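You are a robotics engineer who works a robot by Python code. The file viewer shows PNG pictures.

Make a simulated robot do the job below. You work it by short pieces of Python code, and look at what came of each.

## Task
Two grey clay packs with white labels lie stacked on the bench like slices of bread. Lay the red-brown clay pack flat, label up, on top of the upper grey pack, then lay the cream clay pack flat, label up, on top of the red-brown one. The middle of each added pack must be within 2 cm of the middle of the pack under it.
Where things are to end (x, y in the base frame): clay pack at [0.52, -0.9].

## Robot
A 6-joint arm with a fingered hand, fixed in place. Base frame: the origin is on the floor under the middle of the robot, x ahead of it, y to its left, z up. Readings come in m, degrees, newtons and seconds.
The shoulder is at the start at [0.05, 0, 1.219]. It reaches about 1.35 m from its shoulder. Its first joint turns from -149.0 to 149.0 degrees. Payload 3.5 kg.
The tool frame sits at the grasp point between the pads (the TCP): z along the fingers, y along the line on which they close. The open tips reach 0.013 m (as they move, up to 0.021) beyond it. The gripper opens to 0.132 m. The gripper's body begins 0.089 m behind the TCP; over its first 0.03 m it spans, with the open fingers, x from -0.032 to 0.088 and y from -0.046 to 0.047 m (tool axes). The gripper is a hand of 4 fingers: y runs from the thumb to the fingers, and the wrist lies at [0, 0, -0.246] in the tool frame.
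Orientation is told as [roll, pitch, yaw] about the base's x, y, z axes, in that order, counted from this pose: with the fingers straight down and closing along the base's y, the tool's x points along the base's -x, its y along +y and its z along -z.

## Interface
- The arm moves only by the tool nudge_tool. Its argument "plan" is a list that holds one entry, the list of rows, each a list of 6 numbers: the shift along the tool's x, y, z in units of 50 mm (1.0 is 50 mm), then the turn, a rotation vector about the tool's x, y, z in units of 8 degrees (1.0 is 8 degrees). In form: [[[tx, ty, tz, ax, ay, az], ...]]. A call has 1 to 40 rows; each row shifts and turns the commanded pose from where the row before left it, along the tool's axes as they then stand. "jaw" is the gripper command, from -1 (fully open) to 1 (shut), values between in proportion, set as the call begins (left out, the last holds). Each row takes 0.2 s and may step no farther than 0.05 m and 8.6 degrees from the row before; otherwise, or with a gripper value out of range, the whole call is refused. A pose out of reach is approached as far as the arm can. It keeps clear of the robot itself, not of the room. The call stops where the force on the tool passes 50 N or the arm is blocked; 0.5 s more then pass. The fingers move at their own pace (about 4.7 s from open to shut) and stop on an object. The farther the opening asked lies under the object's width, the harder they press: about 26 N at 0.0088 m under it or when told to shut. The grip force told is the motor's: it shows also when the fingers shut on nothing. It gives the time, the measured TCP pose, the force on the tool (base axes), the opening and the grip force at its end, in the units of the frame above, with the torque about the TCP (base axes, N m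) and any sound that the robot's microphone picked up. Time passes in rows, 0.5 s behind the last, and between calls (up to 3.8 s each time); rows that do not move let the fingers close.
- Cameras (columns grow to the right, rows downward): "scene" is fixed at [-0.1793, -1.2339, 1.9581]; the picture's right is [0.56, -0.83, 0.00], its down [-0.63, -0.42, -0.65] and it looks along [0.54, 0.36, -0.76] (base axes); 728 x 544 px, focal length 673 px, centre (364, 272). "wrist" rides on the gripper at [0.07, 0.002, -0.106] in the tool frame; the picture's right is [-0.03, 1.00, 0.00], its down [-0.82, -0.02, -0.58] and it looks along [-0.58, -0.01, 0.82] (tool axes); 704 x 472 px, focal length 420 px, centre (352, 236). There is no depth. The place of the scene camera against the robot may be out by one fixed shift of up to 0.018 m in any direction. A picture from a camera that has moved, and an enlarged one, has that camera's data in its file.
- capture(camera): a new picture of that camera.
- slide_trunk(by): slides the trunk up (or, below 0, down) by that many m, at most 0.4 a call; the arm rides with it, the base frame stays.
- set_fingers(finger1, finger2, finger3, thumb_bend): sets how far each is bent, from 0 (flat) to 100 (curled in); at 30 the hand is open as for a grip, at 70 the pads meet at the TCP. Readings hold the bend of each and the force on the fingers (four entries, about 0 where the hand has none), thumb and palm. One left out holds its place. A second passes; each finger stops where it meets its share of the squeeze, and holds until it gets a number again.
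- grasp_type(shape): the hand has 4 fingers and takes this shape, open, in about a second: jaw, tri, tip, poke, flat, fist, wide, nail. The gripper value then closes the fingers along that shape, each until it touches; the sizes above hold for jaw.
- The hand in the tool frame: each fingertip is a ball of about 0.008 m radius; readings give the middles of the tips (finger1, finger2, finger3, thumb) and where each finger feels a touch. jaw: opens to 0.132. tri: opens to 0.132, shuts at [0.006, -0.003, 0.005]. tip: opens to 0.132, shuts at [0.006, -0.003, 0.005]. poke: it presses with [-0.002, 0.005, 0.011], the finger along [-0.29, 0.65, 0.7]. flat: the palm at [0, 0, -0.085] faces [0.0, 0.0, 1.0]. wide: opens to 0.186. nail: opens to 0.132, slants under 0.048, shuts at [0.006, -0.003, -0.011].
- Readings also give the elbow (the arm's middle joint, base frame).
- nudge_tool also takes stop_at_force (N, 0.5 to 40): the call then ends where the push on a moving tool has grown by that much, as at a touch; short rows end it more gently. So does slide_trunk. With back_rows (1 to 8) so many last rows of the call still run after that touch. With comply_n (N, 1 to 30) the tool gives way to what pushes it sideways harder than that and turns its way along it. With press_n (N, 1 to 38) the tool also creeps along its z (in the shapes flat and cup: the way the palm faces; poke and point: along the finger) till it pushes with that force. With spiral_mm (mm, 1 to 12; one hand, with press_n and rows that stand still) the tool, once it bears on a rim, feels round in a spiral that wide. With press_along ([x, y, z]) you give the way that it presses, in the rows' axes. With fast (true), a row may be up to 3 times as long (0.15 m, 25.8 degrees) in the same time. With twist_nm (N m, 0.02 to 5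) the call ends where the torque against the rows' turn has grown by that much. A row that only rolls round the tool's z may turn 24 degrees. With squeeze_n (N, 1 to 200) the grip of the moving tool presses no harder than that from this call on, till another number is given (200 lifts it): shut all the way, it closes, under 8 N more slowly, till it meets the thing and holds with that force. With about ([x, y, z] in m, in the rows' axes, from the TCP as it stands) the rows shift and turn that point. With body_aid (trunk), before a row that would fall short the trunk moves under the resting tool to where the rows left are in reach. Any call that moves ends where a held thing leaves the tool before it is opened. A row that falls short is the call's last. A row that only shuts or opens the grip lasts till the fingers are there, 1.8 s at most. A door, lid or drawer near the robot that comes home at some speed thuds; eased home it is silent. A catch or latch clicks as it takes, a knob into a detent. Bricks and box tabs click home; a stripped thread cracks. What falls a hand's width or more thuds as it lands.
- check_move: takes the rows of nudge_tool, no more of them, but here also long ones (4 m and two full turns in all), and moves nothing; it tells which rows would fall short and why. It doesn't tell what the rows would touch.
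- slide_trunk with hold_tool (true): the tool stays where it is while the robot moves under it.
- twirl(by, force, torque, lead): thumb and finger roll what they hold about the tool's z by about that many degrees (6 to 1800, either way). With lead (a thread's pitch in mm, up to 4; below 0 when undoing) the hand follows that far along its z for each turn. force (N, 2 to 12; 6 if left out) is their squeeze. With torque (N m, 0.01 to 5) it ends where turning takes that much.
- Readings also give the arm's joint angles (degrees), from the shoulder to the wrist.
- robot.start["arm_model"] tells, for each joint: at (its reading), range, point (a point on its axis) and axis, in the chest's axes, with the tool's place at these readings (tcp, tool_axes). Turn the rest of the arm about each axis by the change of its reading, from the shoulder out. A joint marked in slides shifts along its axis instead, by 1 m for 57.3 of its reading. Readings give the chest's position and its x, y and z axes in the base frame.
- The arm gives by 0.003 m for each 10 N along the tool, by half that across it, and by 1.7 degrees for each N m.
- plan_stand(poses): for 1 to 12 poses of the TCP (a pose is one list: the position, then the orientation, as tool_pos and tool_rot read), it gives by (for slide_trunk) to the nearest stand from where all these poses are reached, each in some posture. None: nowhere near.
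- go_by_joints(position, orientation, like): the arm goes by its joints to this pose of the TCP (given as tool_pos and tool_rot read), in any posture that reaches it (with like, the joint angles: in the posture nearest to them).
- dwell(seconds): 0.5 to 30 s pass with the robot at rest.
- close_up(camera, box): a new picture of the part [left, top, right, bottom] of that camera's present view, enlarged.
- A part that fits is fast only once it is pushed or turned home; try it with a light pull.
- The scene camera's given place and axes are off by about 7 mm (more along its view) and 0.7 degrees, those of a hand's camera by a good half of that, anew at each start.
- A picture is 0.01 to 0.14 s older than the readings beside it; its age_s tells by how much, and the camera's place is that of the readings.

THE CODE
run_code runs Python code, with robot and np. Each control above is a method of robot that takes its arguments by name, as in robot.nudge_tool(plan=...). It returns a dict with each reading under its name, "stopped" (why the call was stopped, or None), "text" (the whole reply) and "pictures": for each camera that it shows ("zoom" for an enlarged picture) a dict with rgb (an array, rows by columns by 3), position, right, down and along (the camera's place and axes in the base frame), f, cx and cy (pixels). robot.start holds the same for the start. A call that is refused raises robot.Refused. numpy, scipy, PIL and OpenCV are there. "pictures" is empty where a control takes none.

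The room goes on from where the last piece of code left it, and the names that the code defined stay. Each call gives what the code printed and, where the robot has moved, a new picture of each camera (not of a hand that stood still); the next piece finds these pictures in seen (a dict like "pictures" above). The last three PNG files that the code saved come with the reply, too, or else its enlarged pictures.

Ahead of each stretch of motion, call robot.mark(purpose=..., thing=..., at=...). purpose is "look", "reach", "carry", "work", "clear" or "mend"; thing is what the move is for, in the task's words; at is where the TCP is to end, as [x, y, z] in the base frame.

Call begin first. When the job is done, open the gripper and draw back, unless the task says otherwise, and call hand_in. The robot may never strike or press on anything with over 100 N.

Request:
begin()

```text
The code runs in /workdir/runs/start0.
time_s: 0.0
tool_pos: [0.9618, -0.0774, 0.9728]
tool_rot: [0.0, 0.0, 0.1]
force: [-0.9, 0.4, -0.2]
torque: [0.02, -0.05, -0.01]
opening: 0.1317
gripper_force: 0.1
shape: jaw
bend: [30.0, 30.0, 30.0, 30.0]
finger forces: [0.0, 0.0, 0.0, 0.0, 0.0, 0.0]
fingertips: [[0.0184, 0.0742, 0.0048], [-0.0178, 0.0741, 0.0054], [-0.0185, -0.074, 0.0054], [0.0172, -0.0742, 0.0049]]
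joint angles: [4.8, 0.0, 9.9, 15.0, 0.0, -90.0, -94.8]
elbow: [0.8628, -0.0693, 1.2183]
trunk travel left (down, up): [-0.884, 0.086]
chest position: [0.0003, -0.0006, 1.2198]
chest axes: [[1.0, 0.0, 0.0], [0.0, 1.0, 0.0], [0.0, 0.0, 1.0]]
at 0 s; pictures: scene, wrist
```

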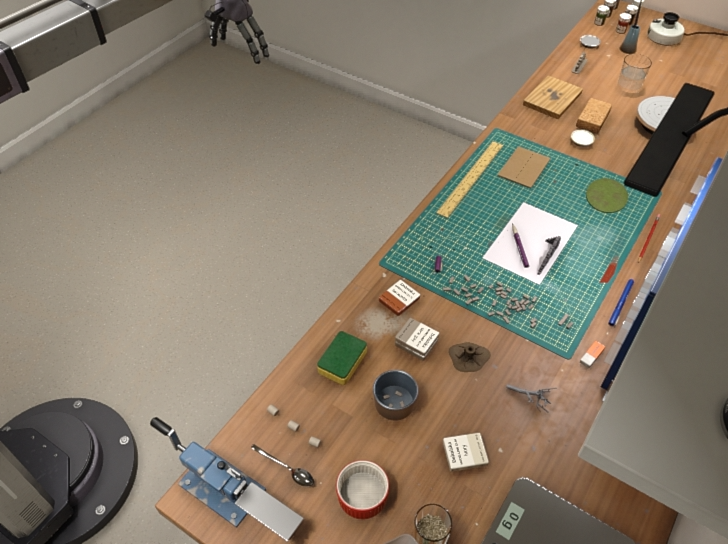

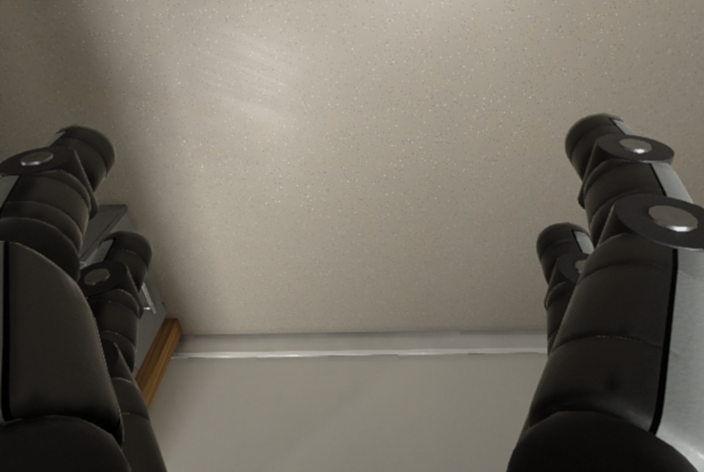

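```python
print(robot.start.keys())
print(robot.start['arm_model'])
for k,v in robot.start['pictures'].items():
    print(k,{a:b for a,b in v.items() if a!='rgb'})
from PIL import Image
z1=robot.close_up(camera='scene',box=[350,265,470,375])
print(z1['text'])
z2=robot.close_up(camera='scene',box=[410,405,530,495])
z3=robot.close_up(camera='scene',box=[280,240,620,544])
for i,z in enumerate([z1,z2,z3]):
    p=z['pictures']['zoom']
    print(p['rgb'].shape,{a:b for a,b in p.items() if a!='rgb'})
    Image.fromarray(p['rgb']).save(f'z{i}.png')
```

```text
dict_keys(['stopped', 'text', 'time_s', 'tool_pos', 'tool_rot', 'force', 'torque', 'opening', 'gripper_force', 'shape', 'bend', 'finger forces', 'fingertips', 'joint angles', 'elbow', 'trunk travel left (down, up)', 'chest position', 'chest axes', 'pictures', 'arm_model'])
{'at': [4.82, 0.0, 9.93, 15.01, -0.01, -90.0, -94.82], 'range': [[-147.0, 147.0], [0.0, 0.0], [0.0, 18.0], [0.0, 18.0], [-164.0, 164.0], [-115.0, 115.0], [-172.0, 172.0]], 'point': [[0.05, 0.0, -0.11], [0.05, 0.0, 0.0], [0.5815, -0.0449, 0.0], [0.8624, -0.0686, 0.0], [0.8624, -0.0686, 0.0], [0.962, -0.077, 0.0], [0.962, -0.077, -0.065]], 'axis': [[0.0, 0.0, -1.0], [0.0, 0.0, 0.0], [0.9965, -0.0841, 0.0], [0.9965, -0.0841, 0.0], [0.9965, -0.0841, 0.0], [-0.0841, -0.9965, 0.0001], [0.0, -0.0001, -1.0]], 'slides': [False, False, True, True, False, False, False], 'tcp': [0.962, -0.077, -0.2463], 'tool_axes': [[-1.0, 0.0, 0.0], [0.0, 1.0, -0.0001], [0.0, -0.0001, -1.0]]}
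scene {'position': array([-0.1793, -1.2339,  1.9581]), 'right': array([ 0.5563, -0.831 ,  0.    ]), 'down': array([-0.6327, -0.4235, -0.6483]), 'along': array([ 0.5387,  0.3606, -0.7614]), 'f': 673.1, 'cx': 364.0, 'cy': 272.0, 'age_s': 0.134}
wrist {'position': array([ 0.8925, -0.0744,  1.0784]), 'right': array([ 2.470e-02,  9.997e-01, -6.000e-04]), 'down': array([ 0.8161, -0.0198,  0.5777]), 'along': array([ 0.5775, -0.0147, -0.8163]), 'f': 420.0, 'cx': 352.0, 'cy': 236.0, 'age_s': 0.129}
4.95 times; it has an f, cx and cy of its own
(544, 728, 3) {'position': array([-0.1793, -1.2339,  1.9581]), 'right': array([ 0.5563, -0.831 ,  0.    ]), 'down': array([-0.6327, -0.4235, -0.6483]), 'along': array([ 0.5387,  0.3606, -0.7614]), 'f': 3328.9, 'cx': 136.5, 'cy': 34.6, 'age_s': 0.134}
(544, 728, 3) {'position': array([-0.1793, -1.2339,  1.9581]), 'right': array([ 0.5563, -0.831 ,  0.    ]), 'down': array([-0.6327, -0.4235, -0.6483]), 'along': array([ 0.5387,  0.3606, -0.7614]), 'f': 4068.6, 'cx': -276.7, 'cy': -803.9, 'age_s': 0.134}
(544, 728, 3) {'position': array([-0.1793, -1.2339,  1.9581]), 'right': array([ 0.5563, -0.831 ,  0.    ]), 'down': array([-0.6327, -0.4235, -0.6483]), 'along': array([ 0.5387,  0.3606, -0.7614]), 'f': 1204.5, 'cx': 210.1, 'cy': 57.3, 'age_s': 0.134}
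at 0 s; pictures: z0.png, z1.png, z2.png
```

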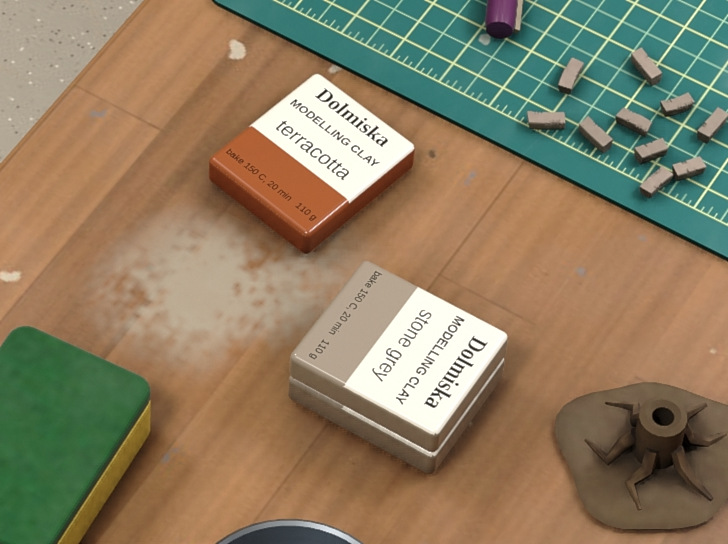

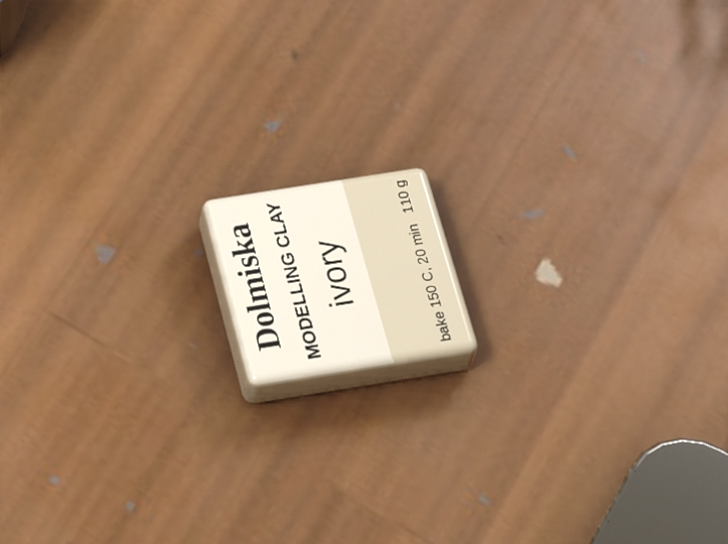

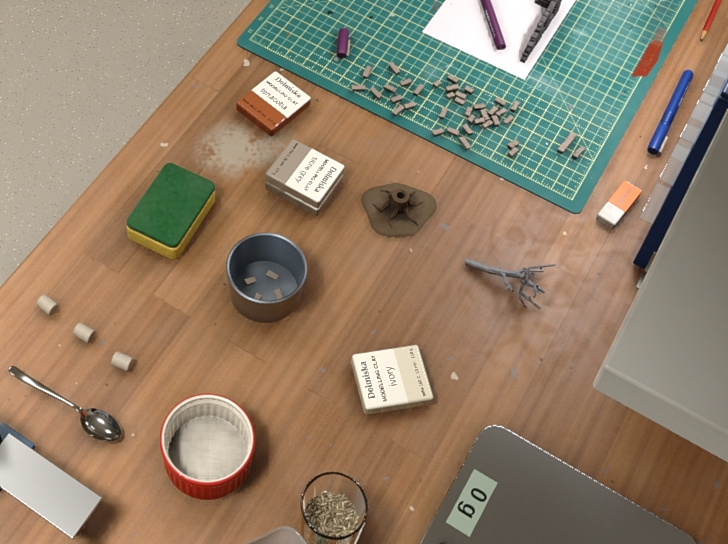

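```python
def ray(p,u,v):
    d=np.array(p['along'])+np.array(p['right'])*(u-p['cx'])/p['f']+np.array(p['down'])*(v-p['cy'])/p['f']
    return np.array(p['position']),d
def atz(p,u,v,z):
    o,d=ray(p,u,v); return o+d*(z-o[2])/d[2]
def proj(p,X):
    d=np.array(X)-p['position']
    return np.array([p['cx']+p['f']*(d@p['right'])/(d@p['along']),p['cy']+p['f']*(d@p['down'])/(d@p['along'])])
P1=z1['pictures']['zoom'];P2=z2['pictures']['zoom'];P3=z3['pictures']['zoom'];S=robot.start['pictures']['scene']
np.set_printoptions(precision=4,suppress=True)
grey=[(366,258),(511,333),(437,438),(287,357)]
red=[(316,71),(417,143),(308,236),(207,157)]
cream=[(200,201),(424,166),(478,350),(247,387)]
for z in [0.7,0.75,0.78,0.8,0.85,0.9,0.95]:
    print('z',z)
    for n,P,c in [('grey',P1,grey),('red',P1,red),('cream',P2,cream)]:
        q=np.array([atz(P,*a,z-(0 if n=='grey' else 0.017)) for a in c])
        e=np.roll(q,-1,0)-q
        print(n,q.mean(0),np.linalg.norm(e,axis=1),np.degrees(np.arctan2(e[:,1],e[:,0])))
```

```text
z 0.7
grey [ 0.6222 -0.8432  0.7   ] [0.0779 0.0688 0.0796 0.0684] [ -89.6887 -179.2474   90.0568   -0.6925]
red [ 0.7086 -0.7428  0.683 ] [0.0663 0.0793 0.0677 0.0775] [-99.9924 169.6172  78.5174 -11.4591]
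cream [ 0.4423 -1.0659  0.683 ] [0.0787 0.0674 0.0787 0.0673] [ -46.6977 -137.2708  133.2278   42.7147]
z 0.75
grey [ 0.5903 -0.8587  0.75  ] [0.0748 0.066  0.0764 0.0657] [ -89.6887 -179.2474   90.0568   -0.6925]
red [ 0.6738 -0.7621  0.733 ] [0.0637 0.0762 0.0651 0.0745] [-99.9924 169.6172  78.5174 -11.4591]
cream [ 0.4179 -1.0725  0.733 ] [0.0756 0.0648 0.0756 0.0647] [ -46.6977 -137.2708  133.2278   42.7147]
z 0.78
grey [ 0.5712 -0.868   0.78  ] [0.0729 0.0644 0.0745 0.0641] [ -89.6887 -179.2474   90.0568   -0.6925]
red [ 0.6529 -0.7736  0.763 ] [0.0621 0.0743 0.0635 0.0727] [-99.9924 169.6172  78.5174 -11.4591]
cream [ 0.4033 -1.0764  0.763 ] [0.0738 0.0632 0.0738 0.0631] [ -46.6977 -137.2708  133.2278   42.7147]
z 0.8
grey [ 0.5585 -0.8742  0.8   ] [0.0717 0.0633 0.0733 0.063 ] [ -89.6887 -179.2474   90.0568   -0.6925]
red [ 0.6389 -0.7813  0.783 ] [0.0611 0.0731 0.0624 0.0715] [-99.9924 169.6172  78.5174 -11.4591]
cream [ 0.3935 -1.0791  0.783 ] [0.0725 0.0621 0.0726 0.062 ] [ -46.6977 -137.2708  133.2278   42.7147]
z 0.85
grey [ 0.5266 -0.8898  0.85  ] [0.0686 0.0606 0.0701 0.0603] [ -89.6887 -179.2474   90.0568   -0.6925]
red [ 0.6041 -0.8006  0.833 ] [0.0585 0.07   0.0598 0.0684] [-99.9924 169.6172  78.5174 -11.4591]
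cream [ 0.3692 -1.0857  0.833 ] [0.0695 0.0595 0.0695 0.0594] [ -46.6977 -137.2708  133.2278   42.7147]
z 0.9
grey [ 0.4948 -0.9053  0.9   ] [0.0655 0.0578 0.0669 0.0575] [ -89.6887 -179.2474   90.0568   -0.6925]
red [ 0.5693 -0.8198  0.883 ] [0.0559 0.0668 0.0571 0.0654] [-99.9924 169.6172  78.5174 -11.4591]
cream [ 0.3448 -1.0922  0.883 ] [0.0664 0.0568 0.0664 0.0568] [ -46.6977 -137.2708  133.2278   42.7147]
z 0.95
grey [ 0.4629 -0.9208  0.95  ] [0.0624 0.0551 0.0638 0.0548] [ -89.6887 -179.2474   90.0568   -0.6925]
red [ 0.5345 -0.8391  0.933 ] [0.0533 0.0637 0.0545 0.0623] [-99.9924 169.6172  78.5174 -11.4591]
cream [ 0.3204 -1.0988  0.933 ] [0.0633 0.0542 0.0633 0.0541] [ -46.6977 -137.2708  133.2278   42.7147]
at 0 s; pictures: none, as the robot has not moved
```

```python
from scipy.spatial.transform import Rotation as Rot, Slerp
R0=np.diag([-1.,1,-1])
def Rm(rpy): return Rot.from_euler('xyz',rpy,degrees=True).as_matrix()@R0
def rpy_of(R): return Rot.from_matrix(R@R0).as_euler('xyz',degrees=True)
def rows_from(poses):
    rows=[]
    for (p0,Ra),(p1,Rb) in zip(poses[:-1],poses[1:]):
        t=Ra.T@(np.array(p1)-np.array(p0))/0.05
        a=Rot.from_matrix(Ra.T@Rb).as_rotvec(degrees=True)/8
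        rows.append([float(x) for x in np.r_[t,a]])
    return rows
def line(p0,Ra,p1,Rb,n,ease=True):
    s=np.linspace(0,1,n+1)
    if ease: s=0.5-0.5*np.cos(np.pi*s)
    sl=Slerp([0,1],Rot.from_matrix([Ra,Rb]))
    return [(np.array(p0)+(np.array(p1)-np.array(p0))*k,sl(min(1,max(0,k))).as_matrix()) for k in s]
st=robot.start
p0=np.array(st['tool_pos']);Ra=Rm(st['tool_rot'])
for tgt,rp in [([0.59,-0.81,0.9728],[0,0,-10]),([0.59,-0.81,0.94],[0,0,-10]),([0.59,-0.81,0.86],[0,0,-10]),([0.36,-1.09,0.9728],[0,0,-47])]:
    r=robot.check_move(plan=[rows_from(line(p0,Ra,tgt,Rm(rp),10))])
    print(tgt,r['text'])
print(robot.plan_stand(poses=[[0.59,-0.81,0.86,0,0,-10]])['text'])
print(robot.plan_stand(poses=[[0.59,-0.81,0.86,0,0,-10],[0.52,-0.9,0.93,0,0,-90]])['text'])
print(robot.plan_stand(poses=[[0.36,-1.09,0.86,0,0,-47]])['text'])
```

```text
[0.59, -0.81, 0.9728] every row is in reach
fingertips at the last pose, as now bent (base frame): [[0.584, -0.733, 0.968], [0.619, -0.739, 0.968], [0.593, -0.885, 0.968], [0.558, -0.878, 0.968]]
[0.59, -0.81, 0.94] would fall short: row 2, 3, 4, 5, 6, 7, 8, 9, 10 (row 2: the arm can't take that pose from this posture; short by 0.02 m and 0.0 degrees; no clear posture reaches the last pose from here; with body_aid the robot looks for a place from which the rows are in reach)
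fingertips at the last pose, as now bent (base frame): [[0.584, -0.733, 0.935], [0.619, -0.739, 0.935], [0.593, -0.885, 0.935], [0.558, -0.878, 0.935]]
[0.59, -0.81, 0.86] would fall short: row 1, 2, 3, 4, 5, 6, 7, 8, 9, 10 (row 1: the arm can't take that pose from this posture; short by 0.009 m and 0.0 degrees; no clear posture reaches the last pose from here; with body_aid the robot looks for a place from which the rows are in reach)
fingertips at the last pose, as now bent (base frame): [[0.584, -0.733, 0.855], [0.619, -0.739, 0.855], [0.593, -0.885, 0.855], [0.558, -0.878, 0.855]]
[0.36, -1.09, 0.9728] would fall short: row 10 (row 10: joint 2, 3 at its end (1 is at the shoulder); short by 0.028 m and 1.0 degrees; no clear posture reaches the last pose from here; with body_aid the robot looks for a place from which the rows are in reach)
fingertips at the last pose, as now bent (base frame): [[0.4, -1.025, 0.968], [0.425, -1.051, 0.968], [0.317, -1.152, 0.968], [0.292, -1.126, 0.968]]
by: None
by: None
by: None
at 0 s; pictures: scene, wrist
```

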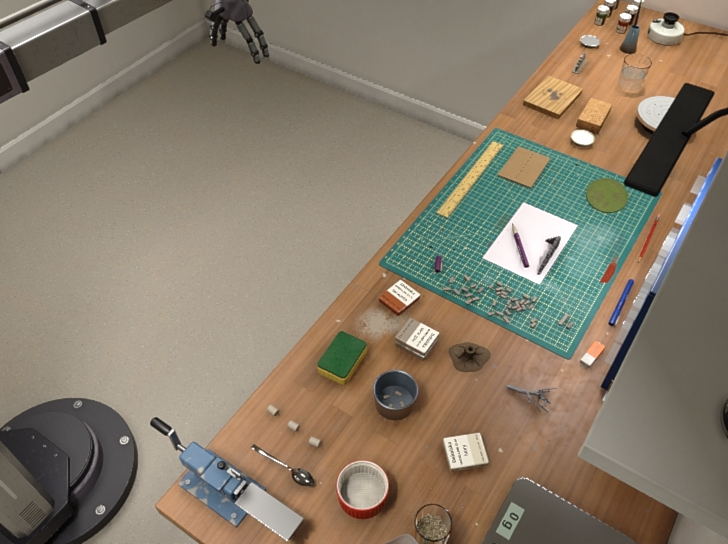

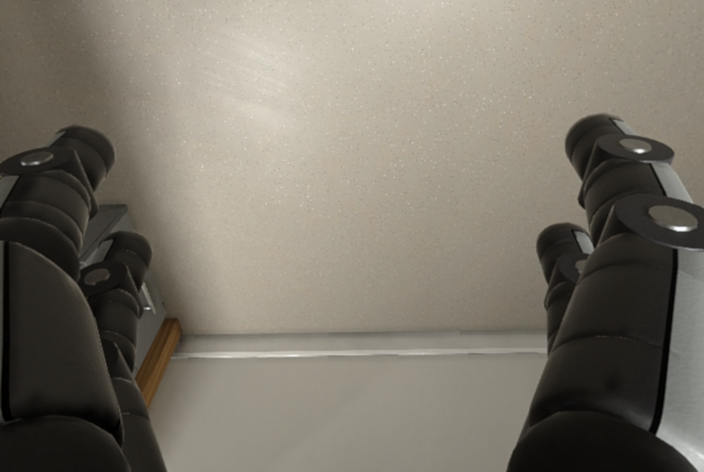

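```python
def jaw_for(w): return float(1-2*w/0.132)
def show(r):
    print(r['text'])
robot.mark(purpose='reach',thing='red-brown clay pack',at=[0.59,-0.81,0.86])
cmd_p=np.array([0.590,-0.805,0.9728]);cmd_R=Rm([0,0,-10.8])
r=robot.nudge_tool(plan=[rows_from(line(p0,Ra,cmd_p,cmd_R,28))],jaw=jaw_for(0.086))
show(r)
```

```text
time_s: 6.1
tool_pos: [0.5881, -0.8036, 0.9732]
tool_rot: [0.3, 0.2, -11.0]
force: [0.2, 0.2, -0.3]
torque: [0.02, 0.0, 0.0]
opening: 0.0838
gripper_force: 0.0
shape: jaw
bend: [44.0, 44.0, 44.0, 45.0]
finger forces: [0.0, 0.0, 0.1, 0.1, 0.0, 0.1]
fingertips: [[0.0175, 0.0507, 0.0049], [-0.018, 0.0511, 0.006], [-0.0187, -0.0508, 0.0046], [0.0176, -0.0506, 0.0053]]
joint angles: [56.2, 0.0, 11.9, 16.0, 0.1, -90.2, -135.2]
elbow: [0.534, -0.7203, 1.2211]
joints allow a turn about the tool's z of: [300.0, -30.0]
trunk travel left (down, up): [-0.884, 0.086]
chest position: [0.0003, -0.0005, 1.2198]
chest axes: [[1.0, 0.0, 0.0], [0.0, 1.0, -0.0001], [0.0, 0.0001, 1.0]]
at 6 s; pictures: scene, wrist
```

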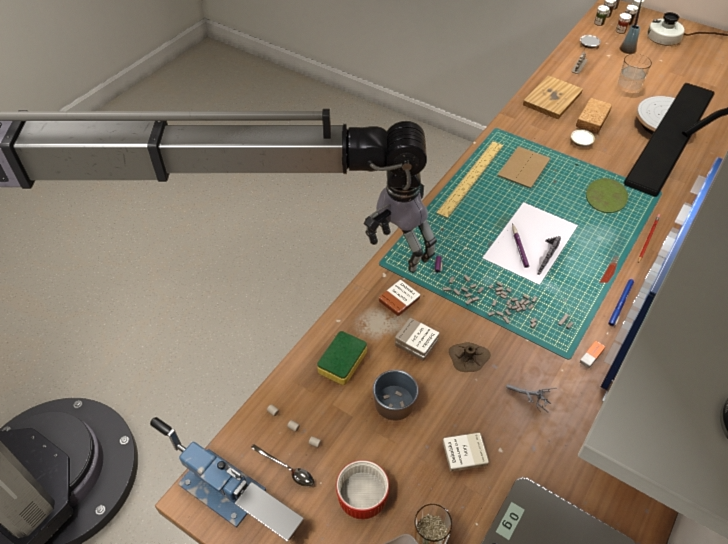

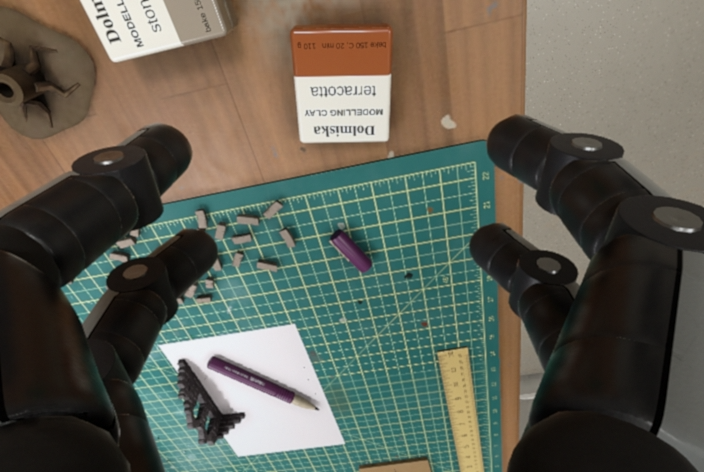

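```python
W1=seen['wrist'];S1=seen['scene'];r_h1=r
print({a:b for a,b in W1.items() if a!='rgb'})
wa=robot.close_up(camera='wrist',box=[240,10,470,164])['pictures']['zoom']
wb=robot.close_up(camera='wrist',box=[60,0,260,134])['pictures']['zoom']
sa=robot.close_up(camera='scene',box=[340,180,470,277])['pictures']['zoom']
for i,p in enumerate([wa,wb,sa]): Image.fromarray(p['rgb']).save(f'z{i}.png'); print(p['rgb'].shape,p['f'],p['cx'],p['cy'])
```

```text
{'position': array([ 0.521 , -0.7878,  1.0777]), 'right': array([0.2161, 0.9764, 0.0026]), 'down': array([ 0.7971, -0.178 ,  0.5769]), 'along': array([ 0.5638, -0.1226, -0.8168]), 'f': 420.0, 'cx': 352.0, 'cy': 236.0, 'age_s': 0.114}
(472, 704, 3) 1285.6 342.8 692.1
(472, 704, 3) 1478.4 1027.8 830.7
(544, 728, 3) 3769.5 134.4 515.6
at 6 s; pictures: z0.png, z1.png, z2.png
```

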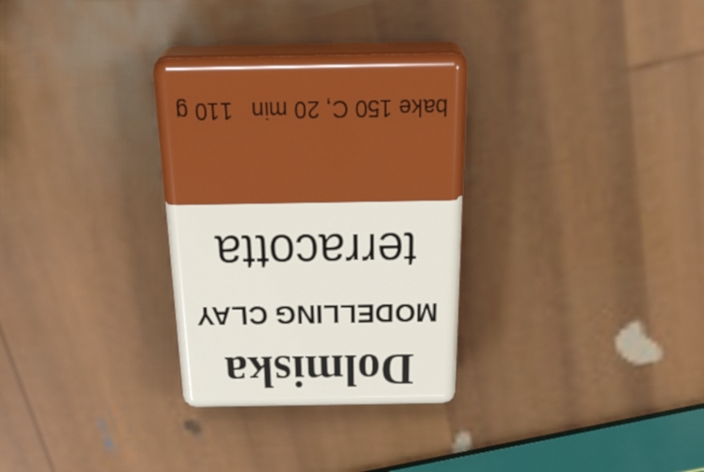

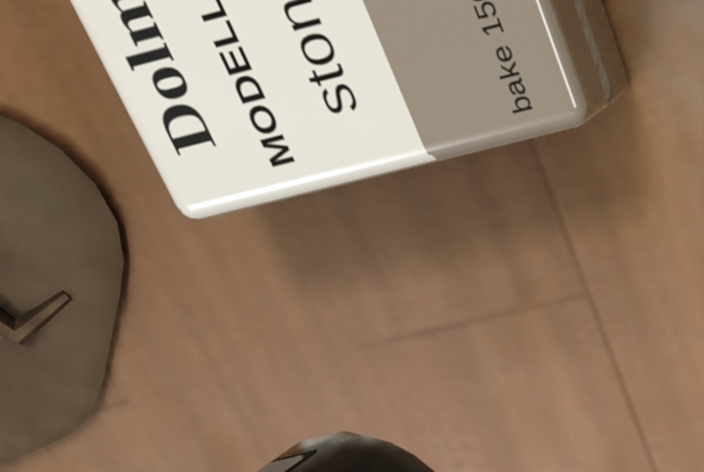

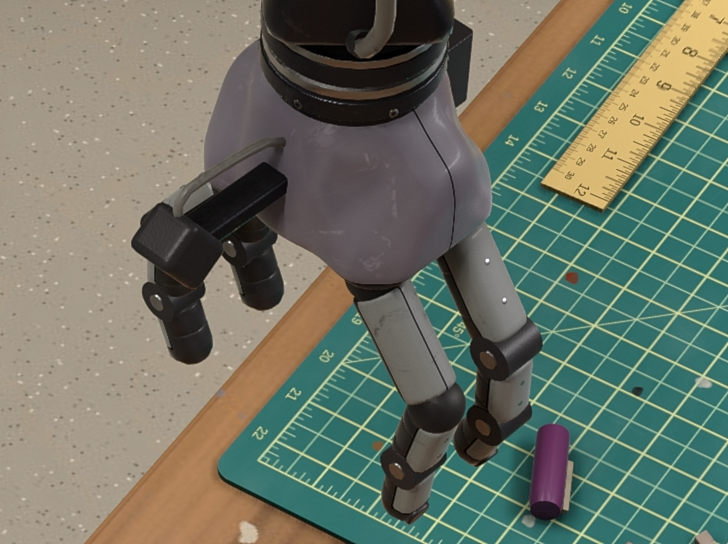

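```python
import cv2
def tri(obs):
    A=np.zeros((3,3));b=np.zeros(3);rs=[]
    for p,u,v in obs:
        o,d=ray(p,u,v);d/=np.linalg.norm(d);M=np.eye(3)-np.outer(d,d);A+=M;b+=M@o;rs.append((o,M))
    X=np.linalg.solve(A,b);return X,[round(float(np.linalg.norm(M@(X-o))),4) for o,M in rs]
pairs={'red D corner':[(P1,316,71),(wa,456,405)],'red a corner':[(P1,417,143),(wa,184,408)],'red g':[(P1,308,236),(wa,153,60)],'red b':[(P1,207,157),(wa,467,55)],
'spot':[(P1,237,49),(wa,638,343)],'dark spot':[(P1,431,154),(wa,192,427)],'grey D':[(P1,511,333),(wb,186,221)],'grey b':[(P1,366,258),(wb,588,122)]}
for k,o in pairs.items(): print(k,*tri(o))
Rt=Rm(r['tool_rot']);pt=np.array(r['tool_pos'])
tips=[pt+Rt@np.array(t) for t in r['fingertips']]
def draw_tips(p,tips,name):
    im=p['rgb'].copy()
    for t in tips:
        uv=proj(p,t);rad=p['f']*0.008/((t-p['position'])@p['along'])
        cv2.circle(im,tuple(int(round(x)) for x in uv),int(rad),(255,0,0),1);print(uv,rad)
    Image.fromarray(im).save(name)
draw_tips(sa,tips,'a.png');draw_tips(W1,tips,'b.png')
sr=robot.close_up(camera='scene',box=[410,130,540,227])['pictures']['zoom'];Image.fromarray(sr['rgb']).save('c.png')
```

```text
red D corner [ 0.6158 -0.7894  0.8648] [0.0041, 0.0041]
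red a corner [ 0.6135 -0.8402  0.8508] [0.0062, 0.0062]
red g [ 0.5521 -0.8271  0.848 ] [0.0027, 0.0027]
red b [ 0.5585 -0.7758  0.8593] [0.0001, 0.0001]
spot [ 0.6079 -0.7567  0.868 ] [0.0018, 0.0018]
dark spot [ 0.6235 -0.8429  0.8349] [0.0058, 0.0058]
grey D [ 0.55   -0.9219  0.8512] [0.0061, 0.0061]
grey b [ 0.5475 -0.8562  0.8585] [0.0039, 0.0039]
[193.5733 391.4457] 22.553935539885934
[261.6166 341.274 ] 22.263480607279664
[476.0571 489.903 ] 23.061678432974627
[405.25   547.5914] 23.350431828366396
[526.4141 157.4986] 28.44864113417916
[503.5569 254.6273] 24.07296626810432
[198.168  264.5904] 23.90153409090406
[169.3702 164.6491] 27.976413360960766
at 6 s; pictures: a.png, b.png, c.png
```

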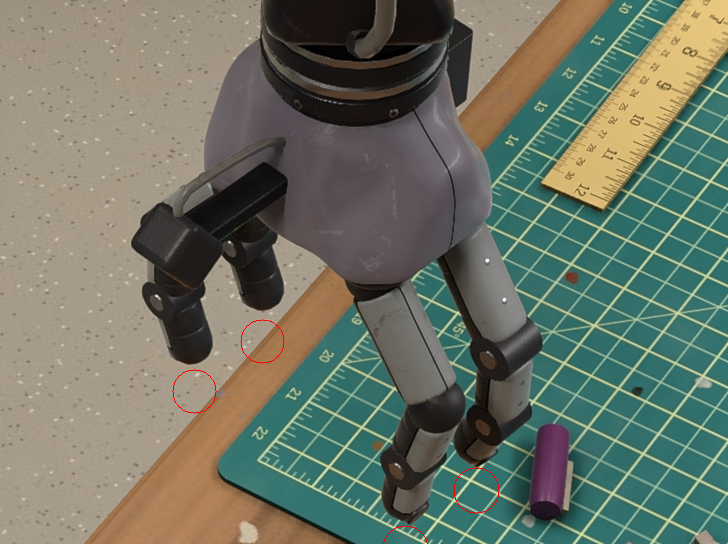

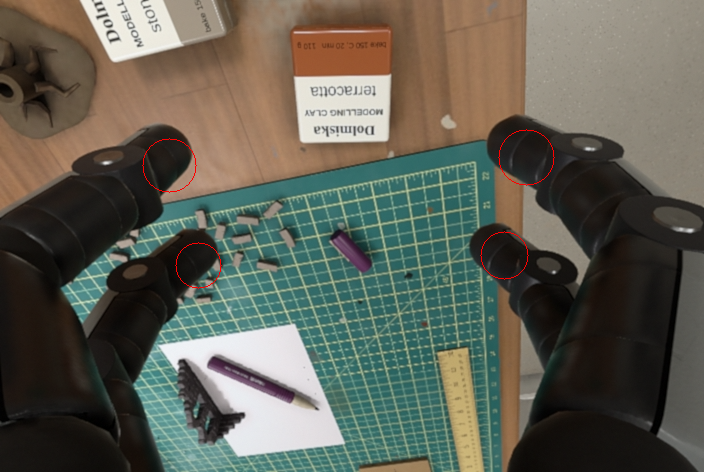

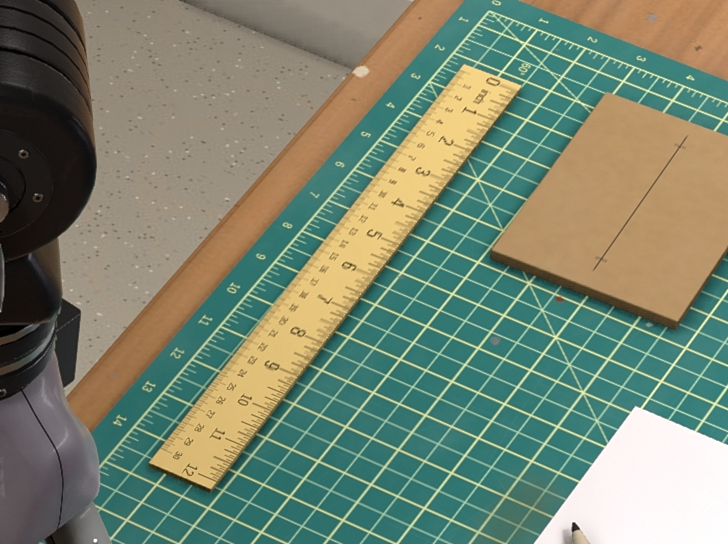

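```python
wc=robot.close_up(camera='wrist',box=[290,120,530,281])['pictures']['zoom']
sb=robot.close_up(camera='scene',box=[370,225,490,315])['pictures']['zoom']
def ortho(p,z,x0,x1,y0,y1,s=2000):
    xs=np.arange(x0,x1,1/s);ys=np.arange(y1,y0,-1/s)
    X,Y=np.meshgrid(xs,ys);D=np.stack([X,Y,np.full_like(X,z)],-1)-p['position']
    w=D@p['along'];u=p['cx']+p['f']*(D@p['right'])/w;v=p['cy']+p['f']*(D@p['down'])/w
    return cv2.remap(p['rgb'],(u-0.5).astype(np.float32),(v-0.5).astype(np.float32),cv2.INTER_CUBIC)
Image.fromarray(wc['rgb']).save('a.png');Image.fromarray(sb['rgb']).save('b.png')
Image.fromarray(np.hstack([ortho(W1,0.835,0.48,0.9,-1.1,-0.7,1600),ortho(S,0.835,0.48,0.9,-1.1,-0.7,1600)])).save('c.png')
for z in [0.82,0.83,0.84,0.85]:
    print(z,np.linalg.norm(atz(sr,463,64,z)-atz(sr,149,463,z)),np.linalg.norm(atz(sr,521,84,z)-atz(sr,212,488,z)))
```

```text
0.82 0.31727566073897845 0.31737649456174133
0.83 0.31448789463108806 0.31458784246999416
0.84 0.31170012852319806 0.31179919037824694
0.85 0.3089123624153079 0.30901053828649977
at 6 s; pictures: a.png, b.png, c.png
```

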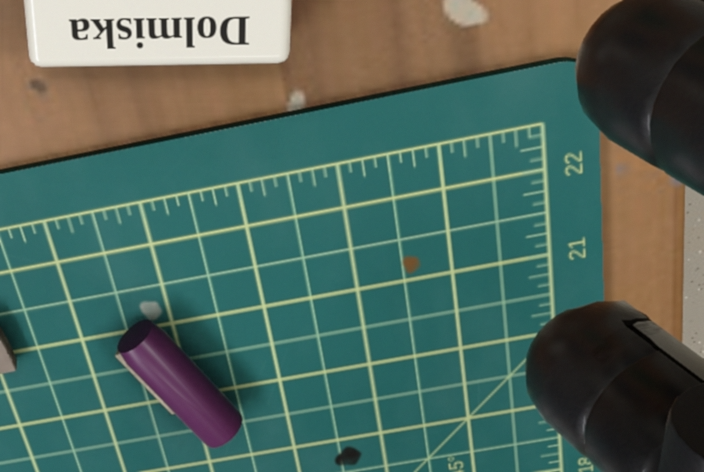

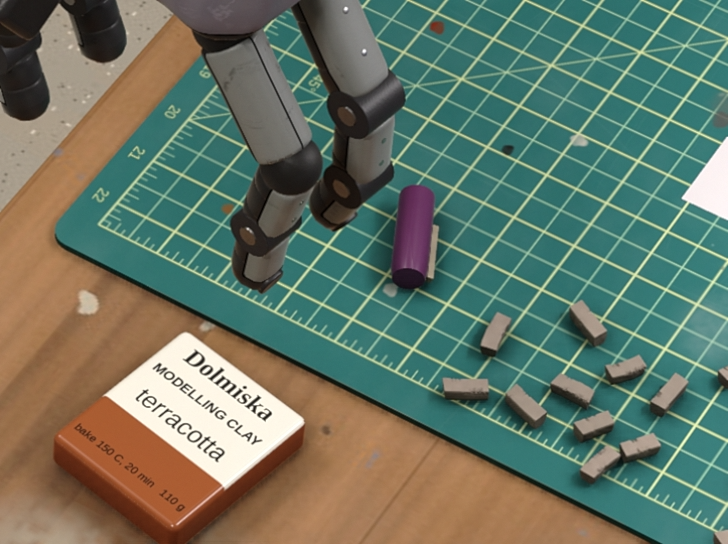

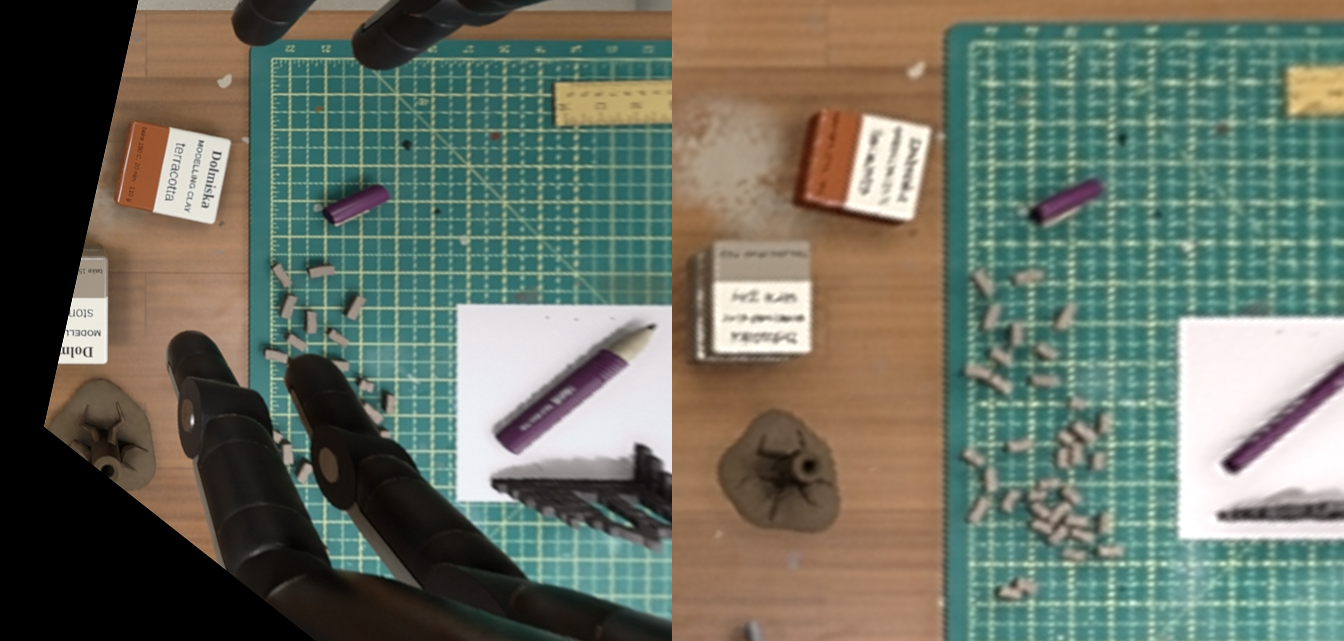

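```python
from scipy.optimize import least_squares
from scipy import ndimage as ndi
wd=robot.close_up(camera='wrist',box=[130,140,580,442])['pictures']['zoom']
se=[robot.close_up(camera='scene',box=b)['pictures']['zoom'] for b in ([375,200,595,365],[440,120,670,292])]
def gridpts(p,z,org,pitch,amax,bmax):
    s=4000;x0,x1,y0,y1=0.6,1.3,-1.2,-0.68
    im=ortho(p,z,x0,x1,y0,y1,s).astype(float);g=im[...,0]
    green=ndi.uniform_filter(((im[...,1]>im[...,0]+3)&(im[...,1]>60)).astype(float),60)
    h=ndi.gaussian_filter(g,(2.5,14));v=ndi.gaussian_filter(g,(14,2.5));sc=h+v
    H=np.array([[pitch,0,org[0]],[0,-pitch,org[1]],[0,0,1.]])
    for lim in [3,5,8,12,30]:
        out=[]
        for a in range(0,min(amax,lim)+1):
            for b in range(1,min(bmax,lim+1)+1):
                q=H@[a,b,1];q=q[:2]/q[2];c=int((q[0]-x0)*s);rr=int((y1-q[1])*s);k=14
                if not(30<c<g.shape[1]-30 and 30<rr<g.shape[0]-30) or green[rr,c]<0.93: continue
                w=sc[rr-k:rr+k+1,c-k:c+k+1];i,j=np.unravel_index(w.argmax(),w.shape)
                if min(i,j)==0 or max(i,j)==2*k: continue
                out.append((a,b,x0+(c-k+j)/s,y1-(rr-k+i)/s))
        out=np.array(out)
        if len(out)>=12: H,m=cv2.findHomography(out[:,:2],out[:,2:]*1000,cv2.RANSAC,0.8);H=np.diag([.001,.001,1])@H;out=out[m.ravel()>0]
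    print(len(out),H)
    return [(a,b,*proj(p,[x,y,z])) for a,b,x,y in out]
gw=gridpts(wd,0.835,(0.48+290/1600,-0.7-59/1600),0.0223,12,10)
gs=gridpts(se[0],0.835,(0.48+(992-672)/1600,-0.7-42/1600),0.025,22,16)
Image.fromarray(wd['rgb']).save('a.png')
wl=robot.close_up(camera='wrist',box=[20,100,320,301])['pictures']['zoom'];wr=robot.close_up(camera='wrist',box=[400,100,700,301])['pictures']['zoom']
gam=lambda a:(255*(a/255.)**0.55).astype(np.uint8)
Image.fromarray(gam(wl['rgb'])).save('b.png');Image.fromarray(gam(wr['rgb'])).save('c.png')
```

```text
71 [[ 0.0219 -0.0001  0.661 ]
 [ 0.0004 -0.0221 -0.7364]
 [-0.0005 -0.0001  1.    ]]
120 [[ 0.0251  0.      0.6792]
 [ 0.0002 -0.0251 -0.7267]
 [-0.0001  0.0001  1.    ]]
at 6 s; pictures: a.png, b.png, c.png
```

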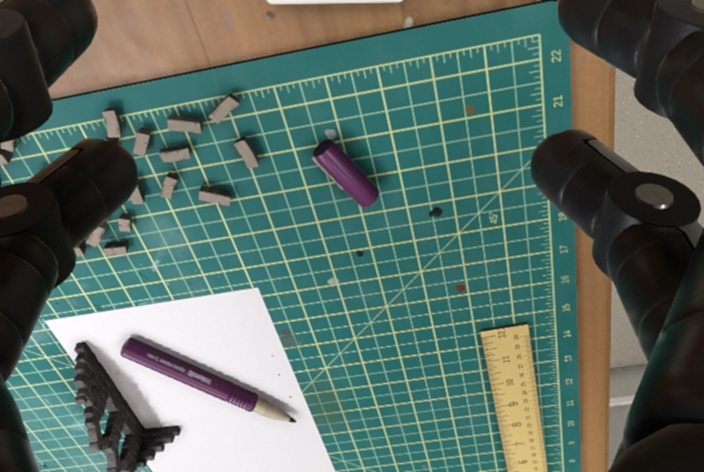

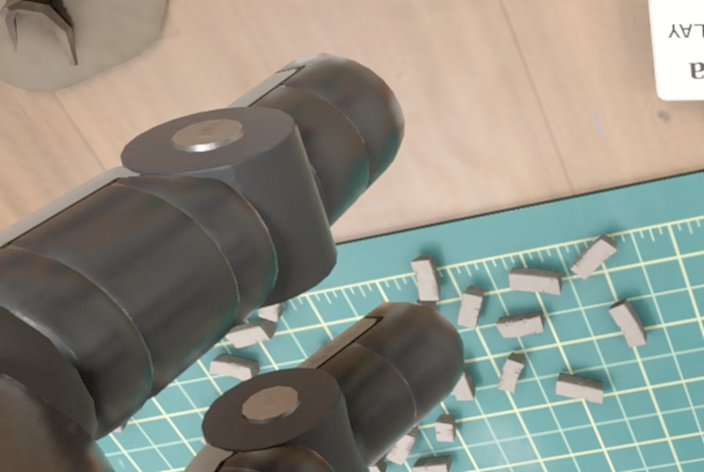

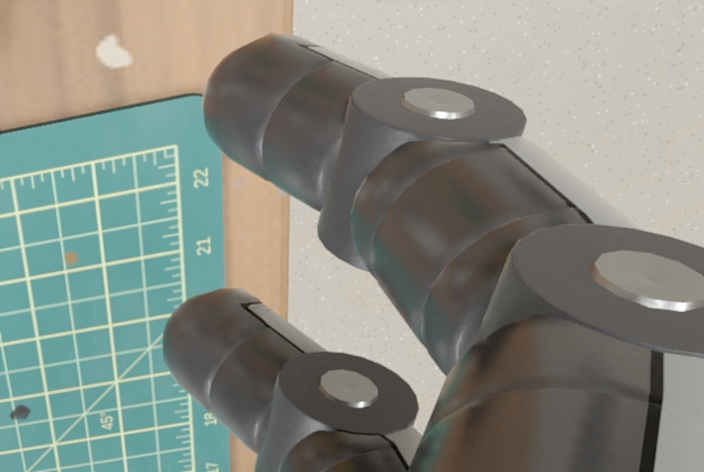

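```python
def corr(p,c):
    A=np.array([p['right'],p['down'],p['along']]).T
    U,_,Vt=np.linalg.svd(A);A=U@Vt
    B=A@Rot.from_rotvec(c[3:6]).as_matrix()
    q=dict(p);q['position']=p['position']+A@c[:3];q['right'],q['down'],q['along']=B.T;return q
tipw=[(wr,272,102),(wr,220,345),(wl,407,358),(wl,335,122)];tips_s=[(190,342),(261,289),(476,443),(405,499)]
def res(x):
    cs,cw,m=x[:6],x[6:12],x[12:]
    Rz=Rot.from_euler('z',m[3]).as_matrix();o=[]
    G=lambda a,b:m[:3]+Rz@[a*0.0254,-b*0.0254,0]
    q=corr(wd,cw)
    for a,b,u,v in gw:o+=list((proj(q,G(a,b))-[u,v])/1.5)
    q=corr(se[0],cs)
    for a,b,u,v in gs:o+=list((proj(q,G(a,b))-[u,v])/1.5)
    for t,(p,u,v),s_ in zip(tips,tipw,tips_s):
        o+=list((proj(corr(p,cw),t)-[u,v])/9);o+=list((proj(corr(sa,cs),t)-s_)/4)
    o+=list(cs[:3]/0.01)+list(cs[3:]/0.009)+list(cw[:3]/0.003)+list(cw[3:]/0.007)
    return np.array(o)
sol=least_squares(res,np.r_[np.zeros(12),0.68,-0.73,0.80,0],x_scale=0.01)
cs,cw,m=sol.x[:6],sol.x[6:12],sol.x[12:]
print(cs,cw,m,np.sqrt(np.mean(sol.fun**2)),sol.fun[-28:])
print(np.sqrt(np.diag(np.linalg.inv(sol.jac.T@sol.jac))))
for k,o in pairs.items(): print(k,*tri([(corr(o[0][0],cs),*o[0][1:]),(corr(o[1][0],cw),*o[1][1:])]))
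```

```text
[-0.0007  0.0095  0.0036 -0.0058  0.001   0.0015] [ 0.0022  0.0042 -0.0013  0.0044  0.0024 -0.0025] [ 0.6826 -0.7265  0.8036  0.0003] 0.16130458975894252 [-0.0487  0.6538  0.4285  0.0046  0.1963 -0.7624 -0.2855  0.7346 -0.3915
  0.1949 -0.2088 -0.8092  0.0637  0.0509 -0.1836 -0.4065 -0.0746  0.9493
  0.3649 -0.6485  0.1138  0.164   0.7261  1.4107 -0.4447  0.6234  0.3462
 -0.3617]
[0.0042 0.002  0.0017 0.0014 0.003  0.0035 0.0007 0.0006 0.0011 0.0019
 0.0034 0.0038 0.0009 0.0007 0.0012 0.0045]
red D corner [ 0.6361 -0.7845  0.8161] [0.0003, 0.0003]
red a corner [ 0.624  -0.8425  0.8179] [0.0004, 0.0004]
red g [ 0.5569 -0.829   0.816 ] [0.0001, 0.0001]
red b [ 0.5682 -0.7712  0.8173] [0.0003, 0.0003]
spot [ 0.6363 -0.7428  0.8031] [0.0002, 0.0002]
dark spot [ 0.6345 -0.8451  0.8014] [0.0002, 0.0002]
grey D [ 0.5505 -0.9292  0.8313] [0.0006, 0.0006]
grey b [ 0.5502 -0.8606  0.8317] [0.0002, 0.0002]
at 6 s; pictures: none, as the robot has not moved
```

```python
def rect(P,c,z):
    q=np.array([atz(P,*a,z) for a in c]);e=np.roll(q,-1,0)-q
    print(q.mean(0),np.linalg.norm(e,axis=1),np.degrees(np.arctan2(e[:,1],e[:,0])));return q
C1=corr(P1,cs);C2=corr(P2,cs);C3=corr(P3,cs)
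qg=rect(C1,grey,0.833);qr=rect(C1,red,0.8165);qrw=rect(corr(wa,cw),[(456,405),(184,408),(153,60),(467,55)],0.8165);qc=rect(C2,cream,0.8165)
def drawbox(p,im,c,ang,z0,z1,L=0.069,Wd=0.0595,col=(255,0,0)):
    a=np.radians(ang);ex=np.array([np.cos(a),np.sin(a)]);ey=np.array([-ex[1],ex[0]])
    cs_=[np.array(c[:2])+ex*i*L/2+ey*j*Wd/2 for i,j in [(1,1),(1,-1),(-1,-1),(-1,1)]]
    pt=lambda q,z:tuple(int(round(x)) for x in proj(p,[*q,z]))
    for i in range(4):
        for z in(z0,z1):cv2.line(im,pt(cs_[i],z),pt(cs_[(i+1)%4],z),col,1)
        cv2.line(im,pt(cs_[i],z0),pt(cs_[i],z1),col,1)
im=P1['rgb'].copy();drawbox(C1,im,qg.mean(0),-90,0.801,0.835);drawbox(C1,im,qr.mean(0),-11.2,0.801,0.818);Image.fromarray(im).save('a.png')
im=P2['rgb'].copy();drawbox(C2,im,qc.mean(0),-47,0.801,0.818);Image.fromarray(im).save('b.png')
for n,u,v,z in [('cup rim',267,268,0.86),('stump top',400,193,0.84),('ramekin',208,438,0.85),('glass',335,505,0.88),('scale corner',490,428,0.82),('twig',470,263,0.805)]: print(n,atz(C3,u,v,z))
for z in [1.1,1.2,1.3,1.4]: print('shelf',atz(C3,594,385,z))
```

```text
[ 0.5196 -0.8955  0.833 ] [0.0687 0.0606 0.0703 0.0603] [ -89.677  -179.4245   90.0595   -0.8905]
[ 0.5965 -0.8066  0.8165] [0.0585 0.0699 0.0598 0.0684] [-99.9521 169.3993  78.5448 -11.6905]
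[ 0.5964 -0.8068  0.8165] [0.0592 0.0688 0.0587 0.069 ] [-101.6891  168.4878   78.5177  -11.0951]
[ 0.3615 -1.0916  0.8165] [0.0697 0.0596 0.0697 0.0595] [ -46.8313 -137.2857  133.0978   42.6795]
cup rim [ 0.3751 -0.9335  0.86  ]
stump top [ 0.5462 -0.9999  0.84  ]
ramekin [ 0.1946 -0.9811  0.85  ]
glass [ 0.1957 -1.1154  0.88  ]
scale corner [ 0.3655 -1.1969  0.82  ]
twig [ 0.5308 -1.0983  0.805 ]
shelf [ 0.3031 -1.2571  1.1   ]
shelf [ 0.2458 -1.2546  1.2   ]
shelf [ 0.1885 -1.2521  1.3   ]
shelf [ 0.1311 -1.2496  1.4   ]
at 6 s; pictures: a.png, b.png
```

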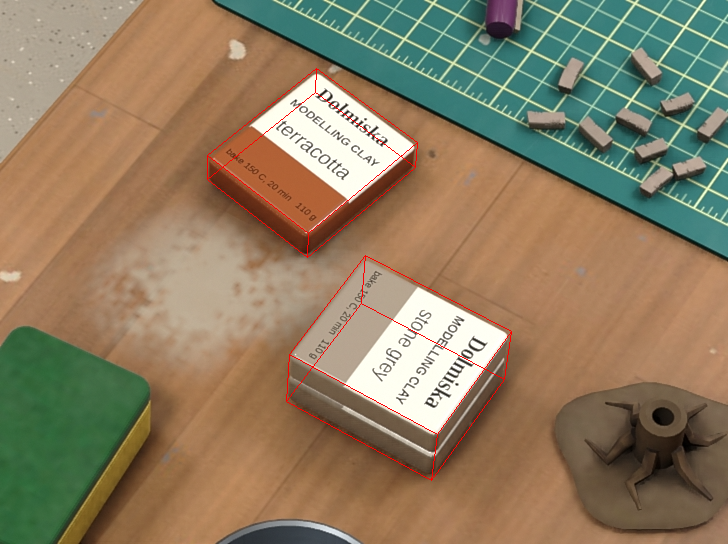

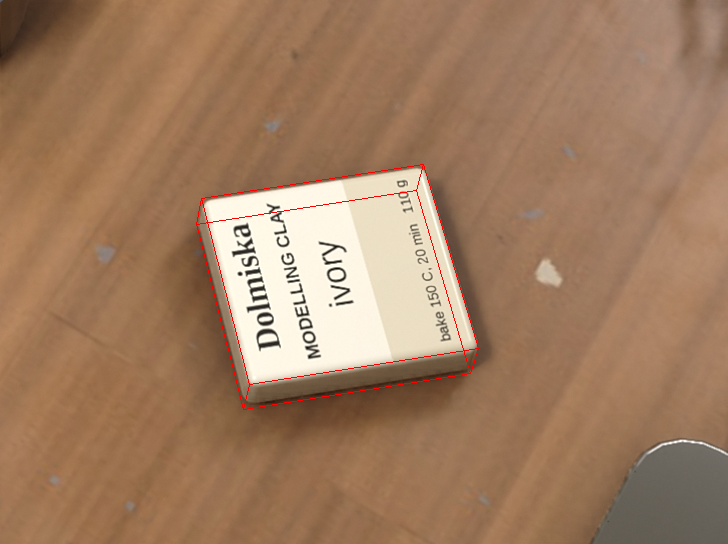

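```python
def cur(r): return np.array(r['tool_pos']),Rm(r['tool_rot'])
def brief(r): print({k:r[k] for k in ['stopped','time_s','tool_pos','tool_rot','force','torque','opening','gripper_force','finger forces','fingertips','joint angles']})
robot.mark(purpose='reach',thing='red-brown clay pack',at=[0.597,-0.807,0.816])
p,R=cur(r)
r=robot.nudge_tool(plan=[rows_from(line(p,R,[0.597,-0.8068,p[2]],Rm([0,0,-11.3]),3))],jaw=jaw_for(0.08));brief(r)
r=robot.slide_trunk(by=0.838-r['tool_pos'][2]);brief(r)
```

```text
{'stopped': None, 'time_s': 7.2, 'tool_pos': [0.5976, -0.8063, 0.9732], 'tool_rot': [-0.2, -0.4, -11.0], 'force': [0.1, 0.4, 0.0], 'torque': [0.01, -0.04, 0.0], 'opening': 0.079, 'gripper_force': 0.0, 'finger forces': [0.1, 0.0, 0.0, 0.0, 0.0, 0.1], 'fingertips': [[0.0177, 0.0475, 0.0051], [-0.0181, 0.0469, 0.0049], [-0.0178, -0.0467, 0.0048], [0.0177, -0.0482, 0.0056]], 'joint angles': [55.8, 0.0, 12.1, 16.2, 0.0, -89.7, -134.8]}
{'stopped': None, 'time_s': 9.2, 'tool_pos': [0.5986, -0.8062, 0.8377], 'tool_rot': [-0.2, -0.4, -11.0], 'force': [-0.1, -0.1, -0.2], 'torque': [-0.01, 0.0, 0.01], 'opening': 0.0791, 'gripper_force': 0.0, 'finger forces': [0.0, 0.0, 0.0, 0.0, 0.0, 0.0], 'fingertips': [[0.0189, 0.0482, 0.0051], [-0.0177, 0.0474, 0.0054], [-0.0181, -0.0477, 0.005], [0.0177, -0.0482, 0.0056]], 'joint angles': [55.8, 0.0, 12.1, 16.2, 0.0, -89.7, -134.8]}
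at 9 s; pictures: scene, wrist
```

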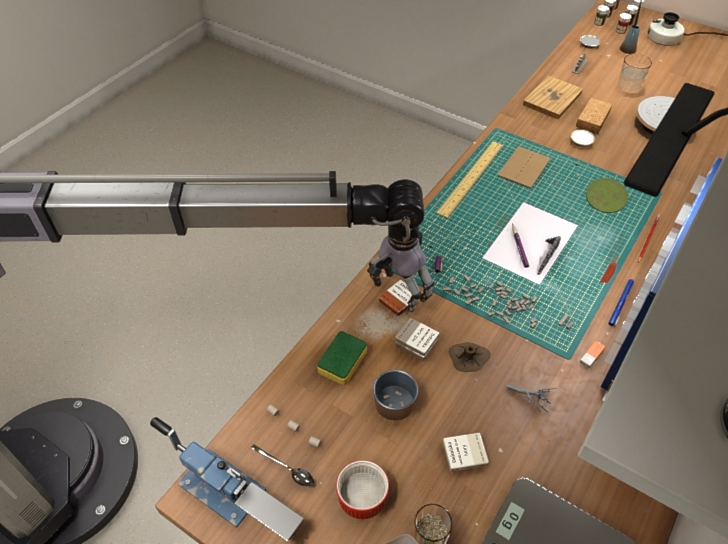

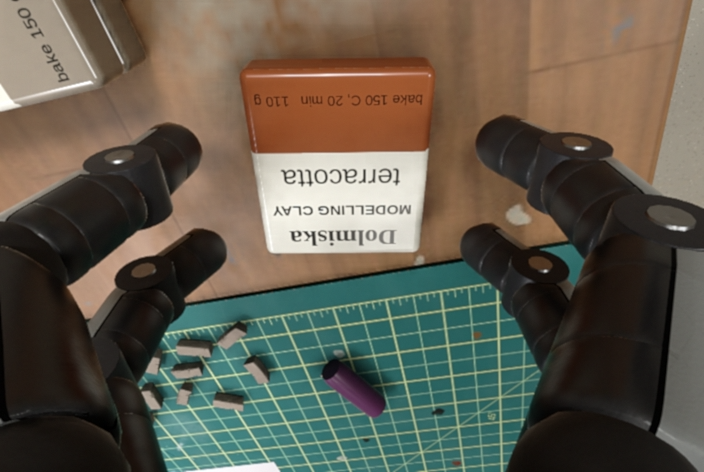

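```python
W2=seen['wrist']
A=corr(wa,cw);B=corr(W2,cw)
for k,a,b in [('D',(456,405),(419,252)),('a',(184,408),(266,254)),('g',(153,60),(239,70)),('b',(467,55),(436,68)),('spot',(638,343),(518,214)),('lab l',(172,204),(256,153)),('lab r',(456,199),(424,150))]:
    print(k,*tri([(A,*a),(B,*b)]))
rect(B,[(419,252),(266,254),(239,70),(436,68)],0.8165)
```

```text
D [ 0.6383 -0.7842  0.8114] [0.0003, 0.0003]
a [ 0.625  -0.8436  0.8136] [0.0005, 0.0005]
g [ 0.5573 -0.8304  0.8077] [0.0005, 0.0005]
b [ 0.5691 -0.7705  0.8106] [0.0007, 0.0007]
spot [ 0.6378 -0.7413  0.7982] [0.0006, 0.0006]
lab l [ 0.5836 -0.8338  0.8111] [0.0001, 0.0001]
lab r [ 0.595  -0.777   0.8106] [0.0003, 0.0003]
[ 0.5948 -0.8064  0.8165] [0.0598 0.069  0.0584 0.0685] [-101.1552  167.6008   78.3284  -11.2188]
at 9 s; pictures: none, as the robot has not moved
```

```python
r=robot.slide_trunk(by=0.8155-r['tool_pos'][2],stop_at_force=4);brief(r)
if r['stopped'] is None:
    r=robot.nudge_tool(plan=[[[0]*6]*2],jaw=1,squeeze_n=12);show(r)
```

```text
{'stopped': None, 'time_s': 11.1, 'tool_pos': [0.598, -0.8062, 0.816], 'tool_rot': [-0.2, -0.4, -11.0], 'force': [-0.3, -0.8, -0.1], 'torque': [0.02, -0.01, 0.01], 'opening': 0.0791, 'gripper_force': 0.0, 'finger forces': [0.1, 0.0, 0.0, 0.0, 0.0, 0.0], 'fingertips': [[0.0189, 0.0482, 0.0051], [-0.0177, 0.0474, 0.0054], [-0.0181, -0.0477, 0.005], [0.0177, -0.0482, 0.0056]], 'joint angles': [55.9, 0.0, 12.1, 16.2, 0.1, -89.7, -134.9]}
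time_s: 12.7
tool_pos: [0.5981, -0.8062, 0.816]
tool_rot: [-0.2, -0.4, -11.0]
force: [0.6, -0.4, -0.8]
mean force: [0.04, -0.11, 0.44]
torque: [0.01, 0.02, -0.01]
opening: 0.0549
gripper_force: 12.0
shape: jaw
bend: [53.0, 54.0, 54.0, 53.0]
finger forces: [10.0, 10.2, 10.5, 0.1, 10.0, 0.0]
fingertips: [[0.018, 0.035, 0.0044], [-0.0172, 0.0349, 0.0051], [-0.0183, -0.0354, 0.0052], [0.0187, -0.0353, 0.0053]]
touch: [[0.0175, 0.0301, 0.0045], [-0.0183, 0.0301, 0.0053], [-0.0179, -0.0306, 0.005], [0.0183, -0.0298, 0.0057]]
joint angles: [55.8, 0.0, 12.1, 16.2, 0.1, -89.7, -134.9]
elbow: [0.5389, -0.7238, 1.0615]
joints allow a turn about the tool's z of: [300.0, -30.0]
trunk travel left (down, up): [-0.727, 0.243]
chest position: [-0.0001, 0.0003, 1.0615]
chest axes: [[1.0, 0.0, -0.0001], [0.0, 1.0, 0.0001], [0.0001, -0.0001, 1.0]]
at 13 s; pictures: scene, wrist
```

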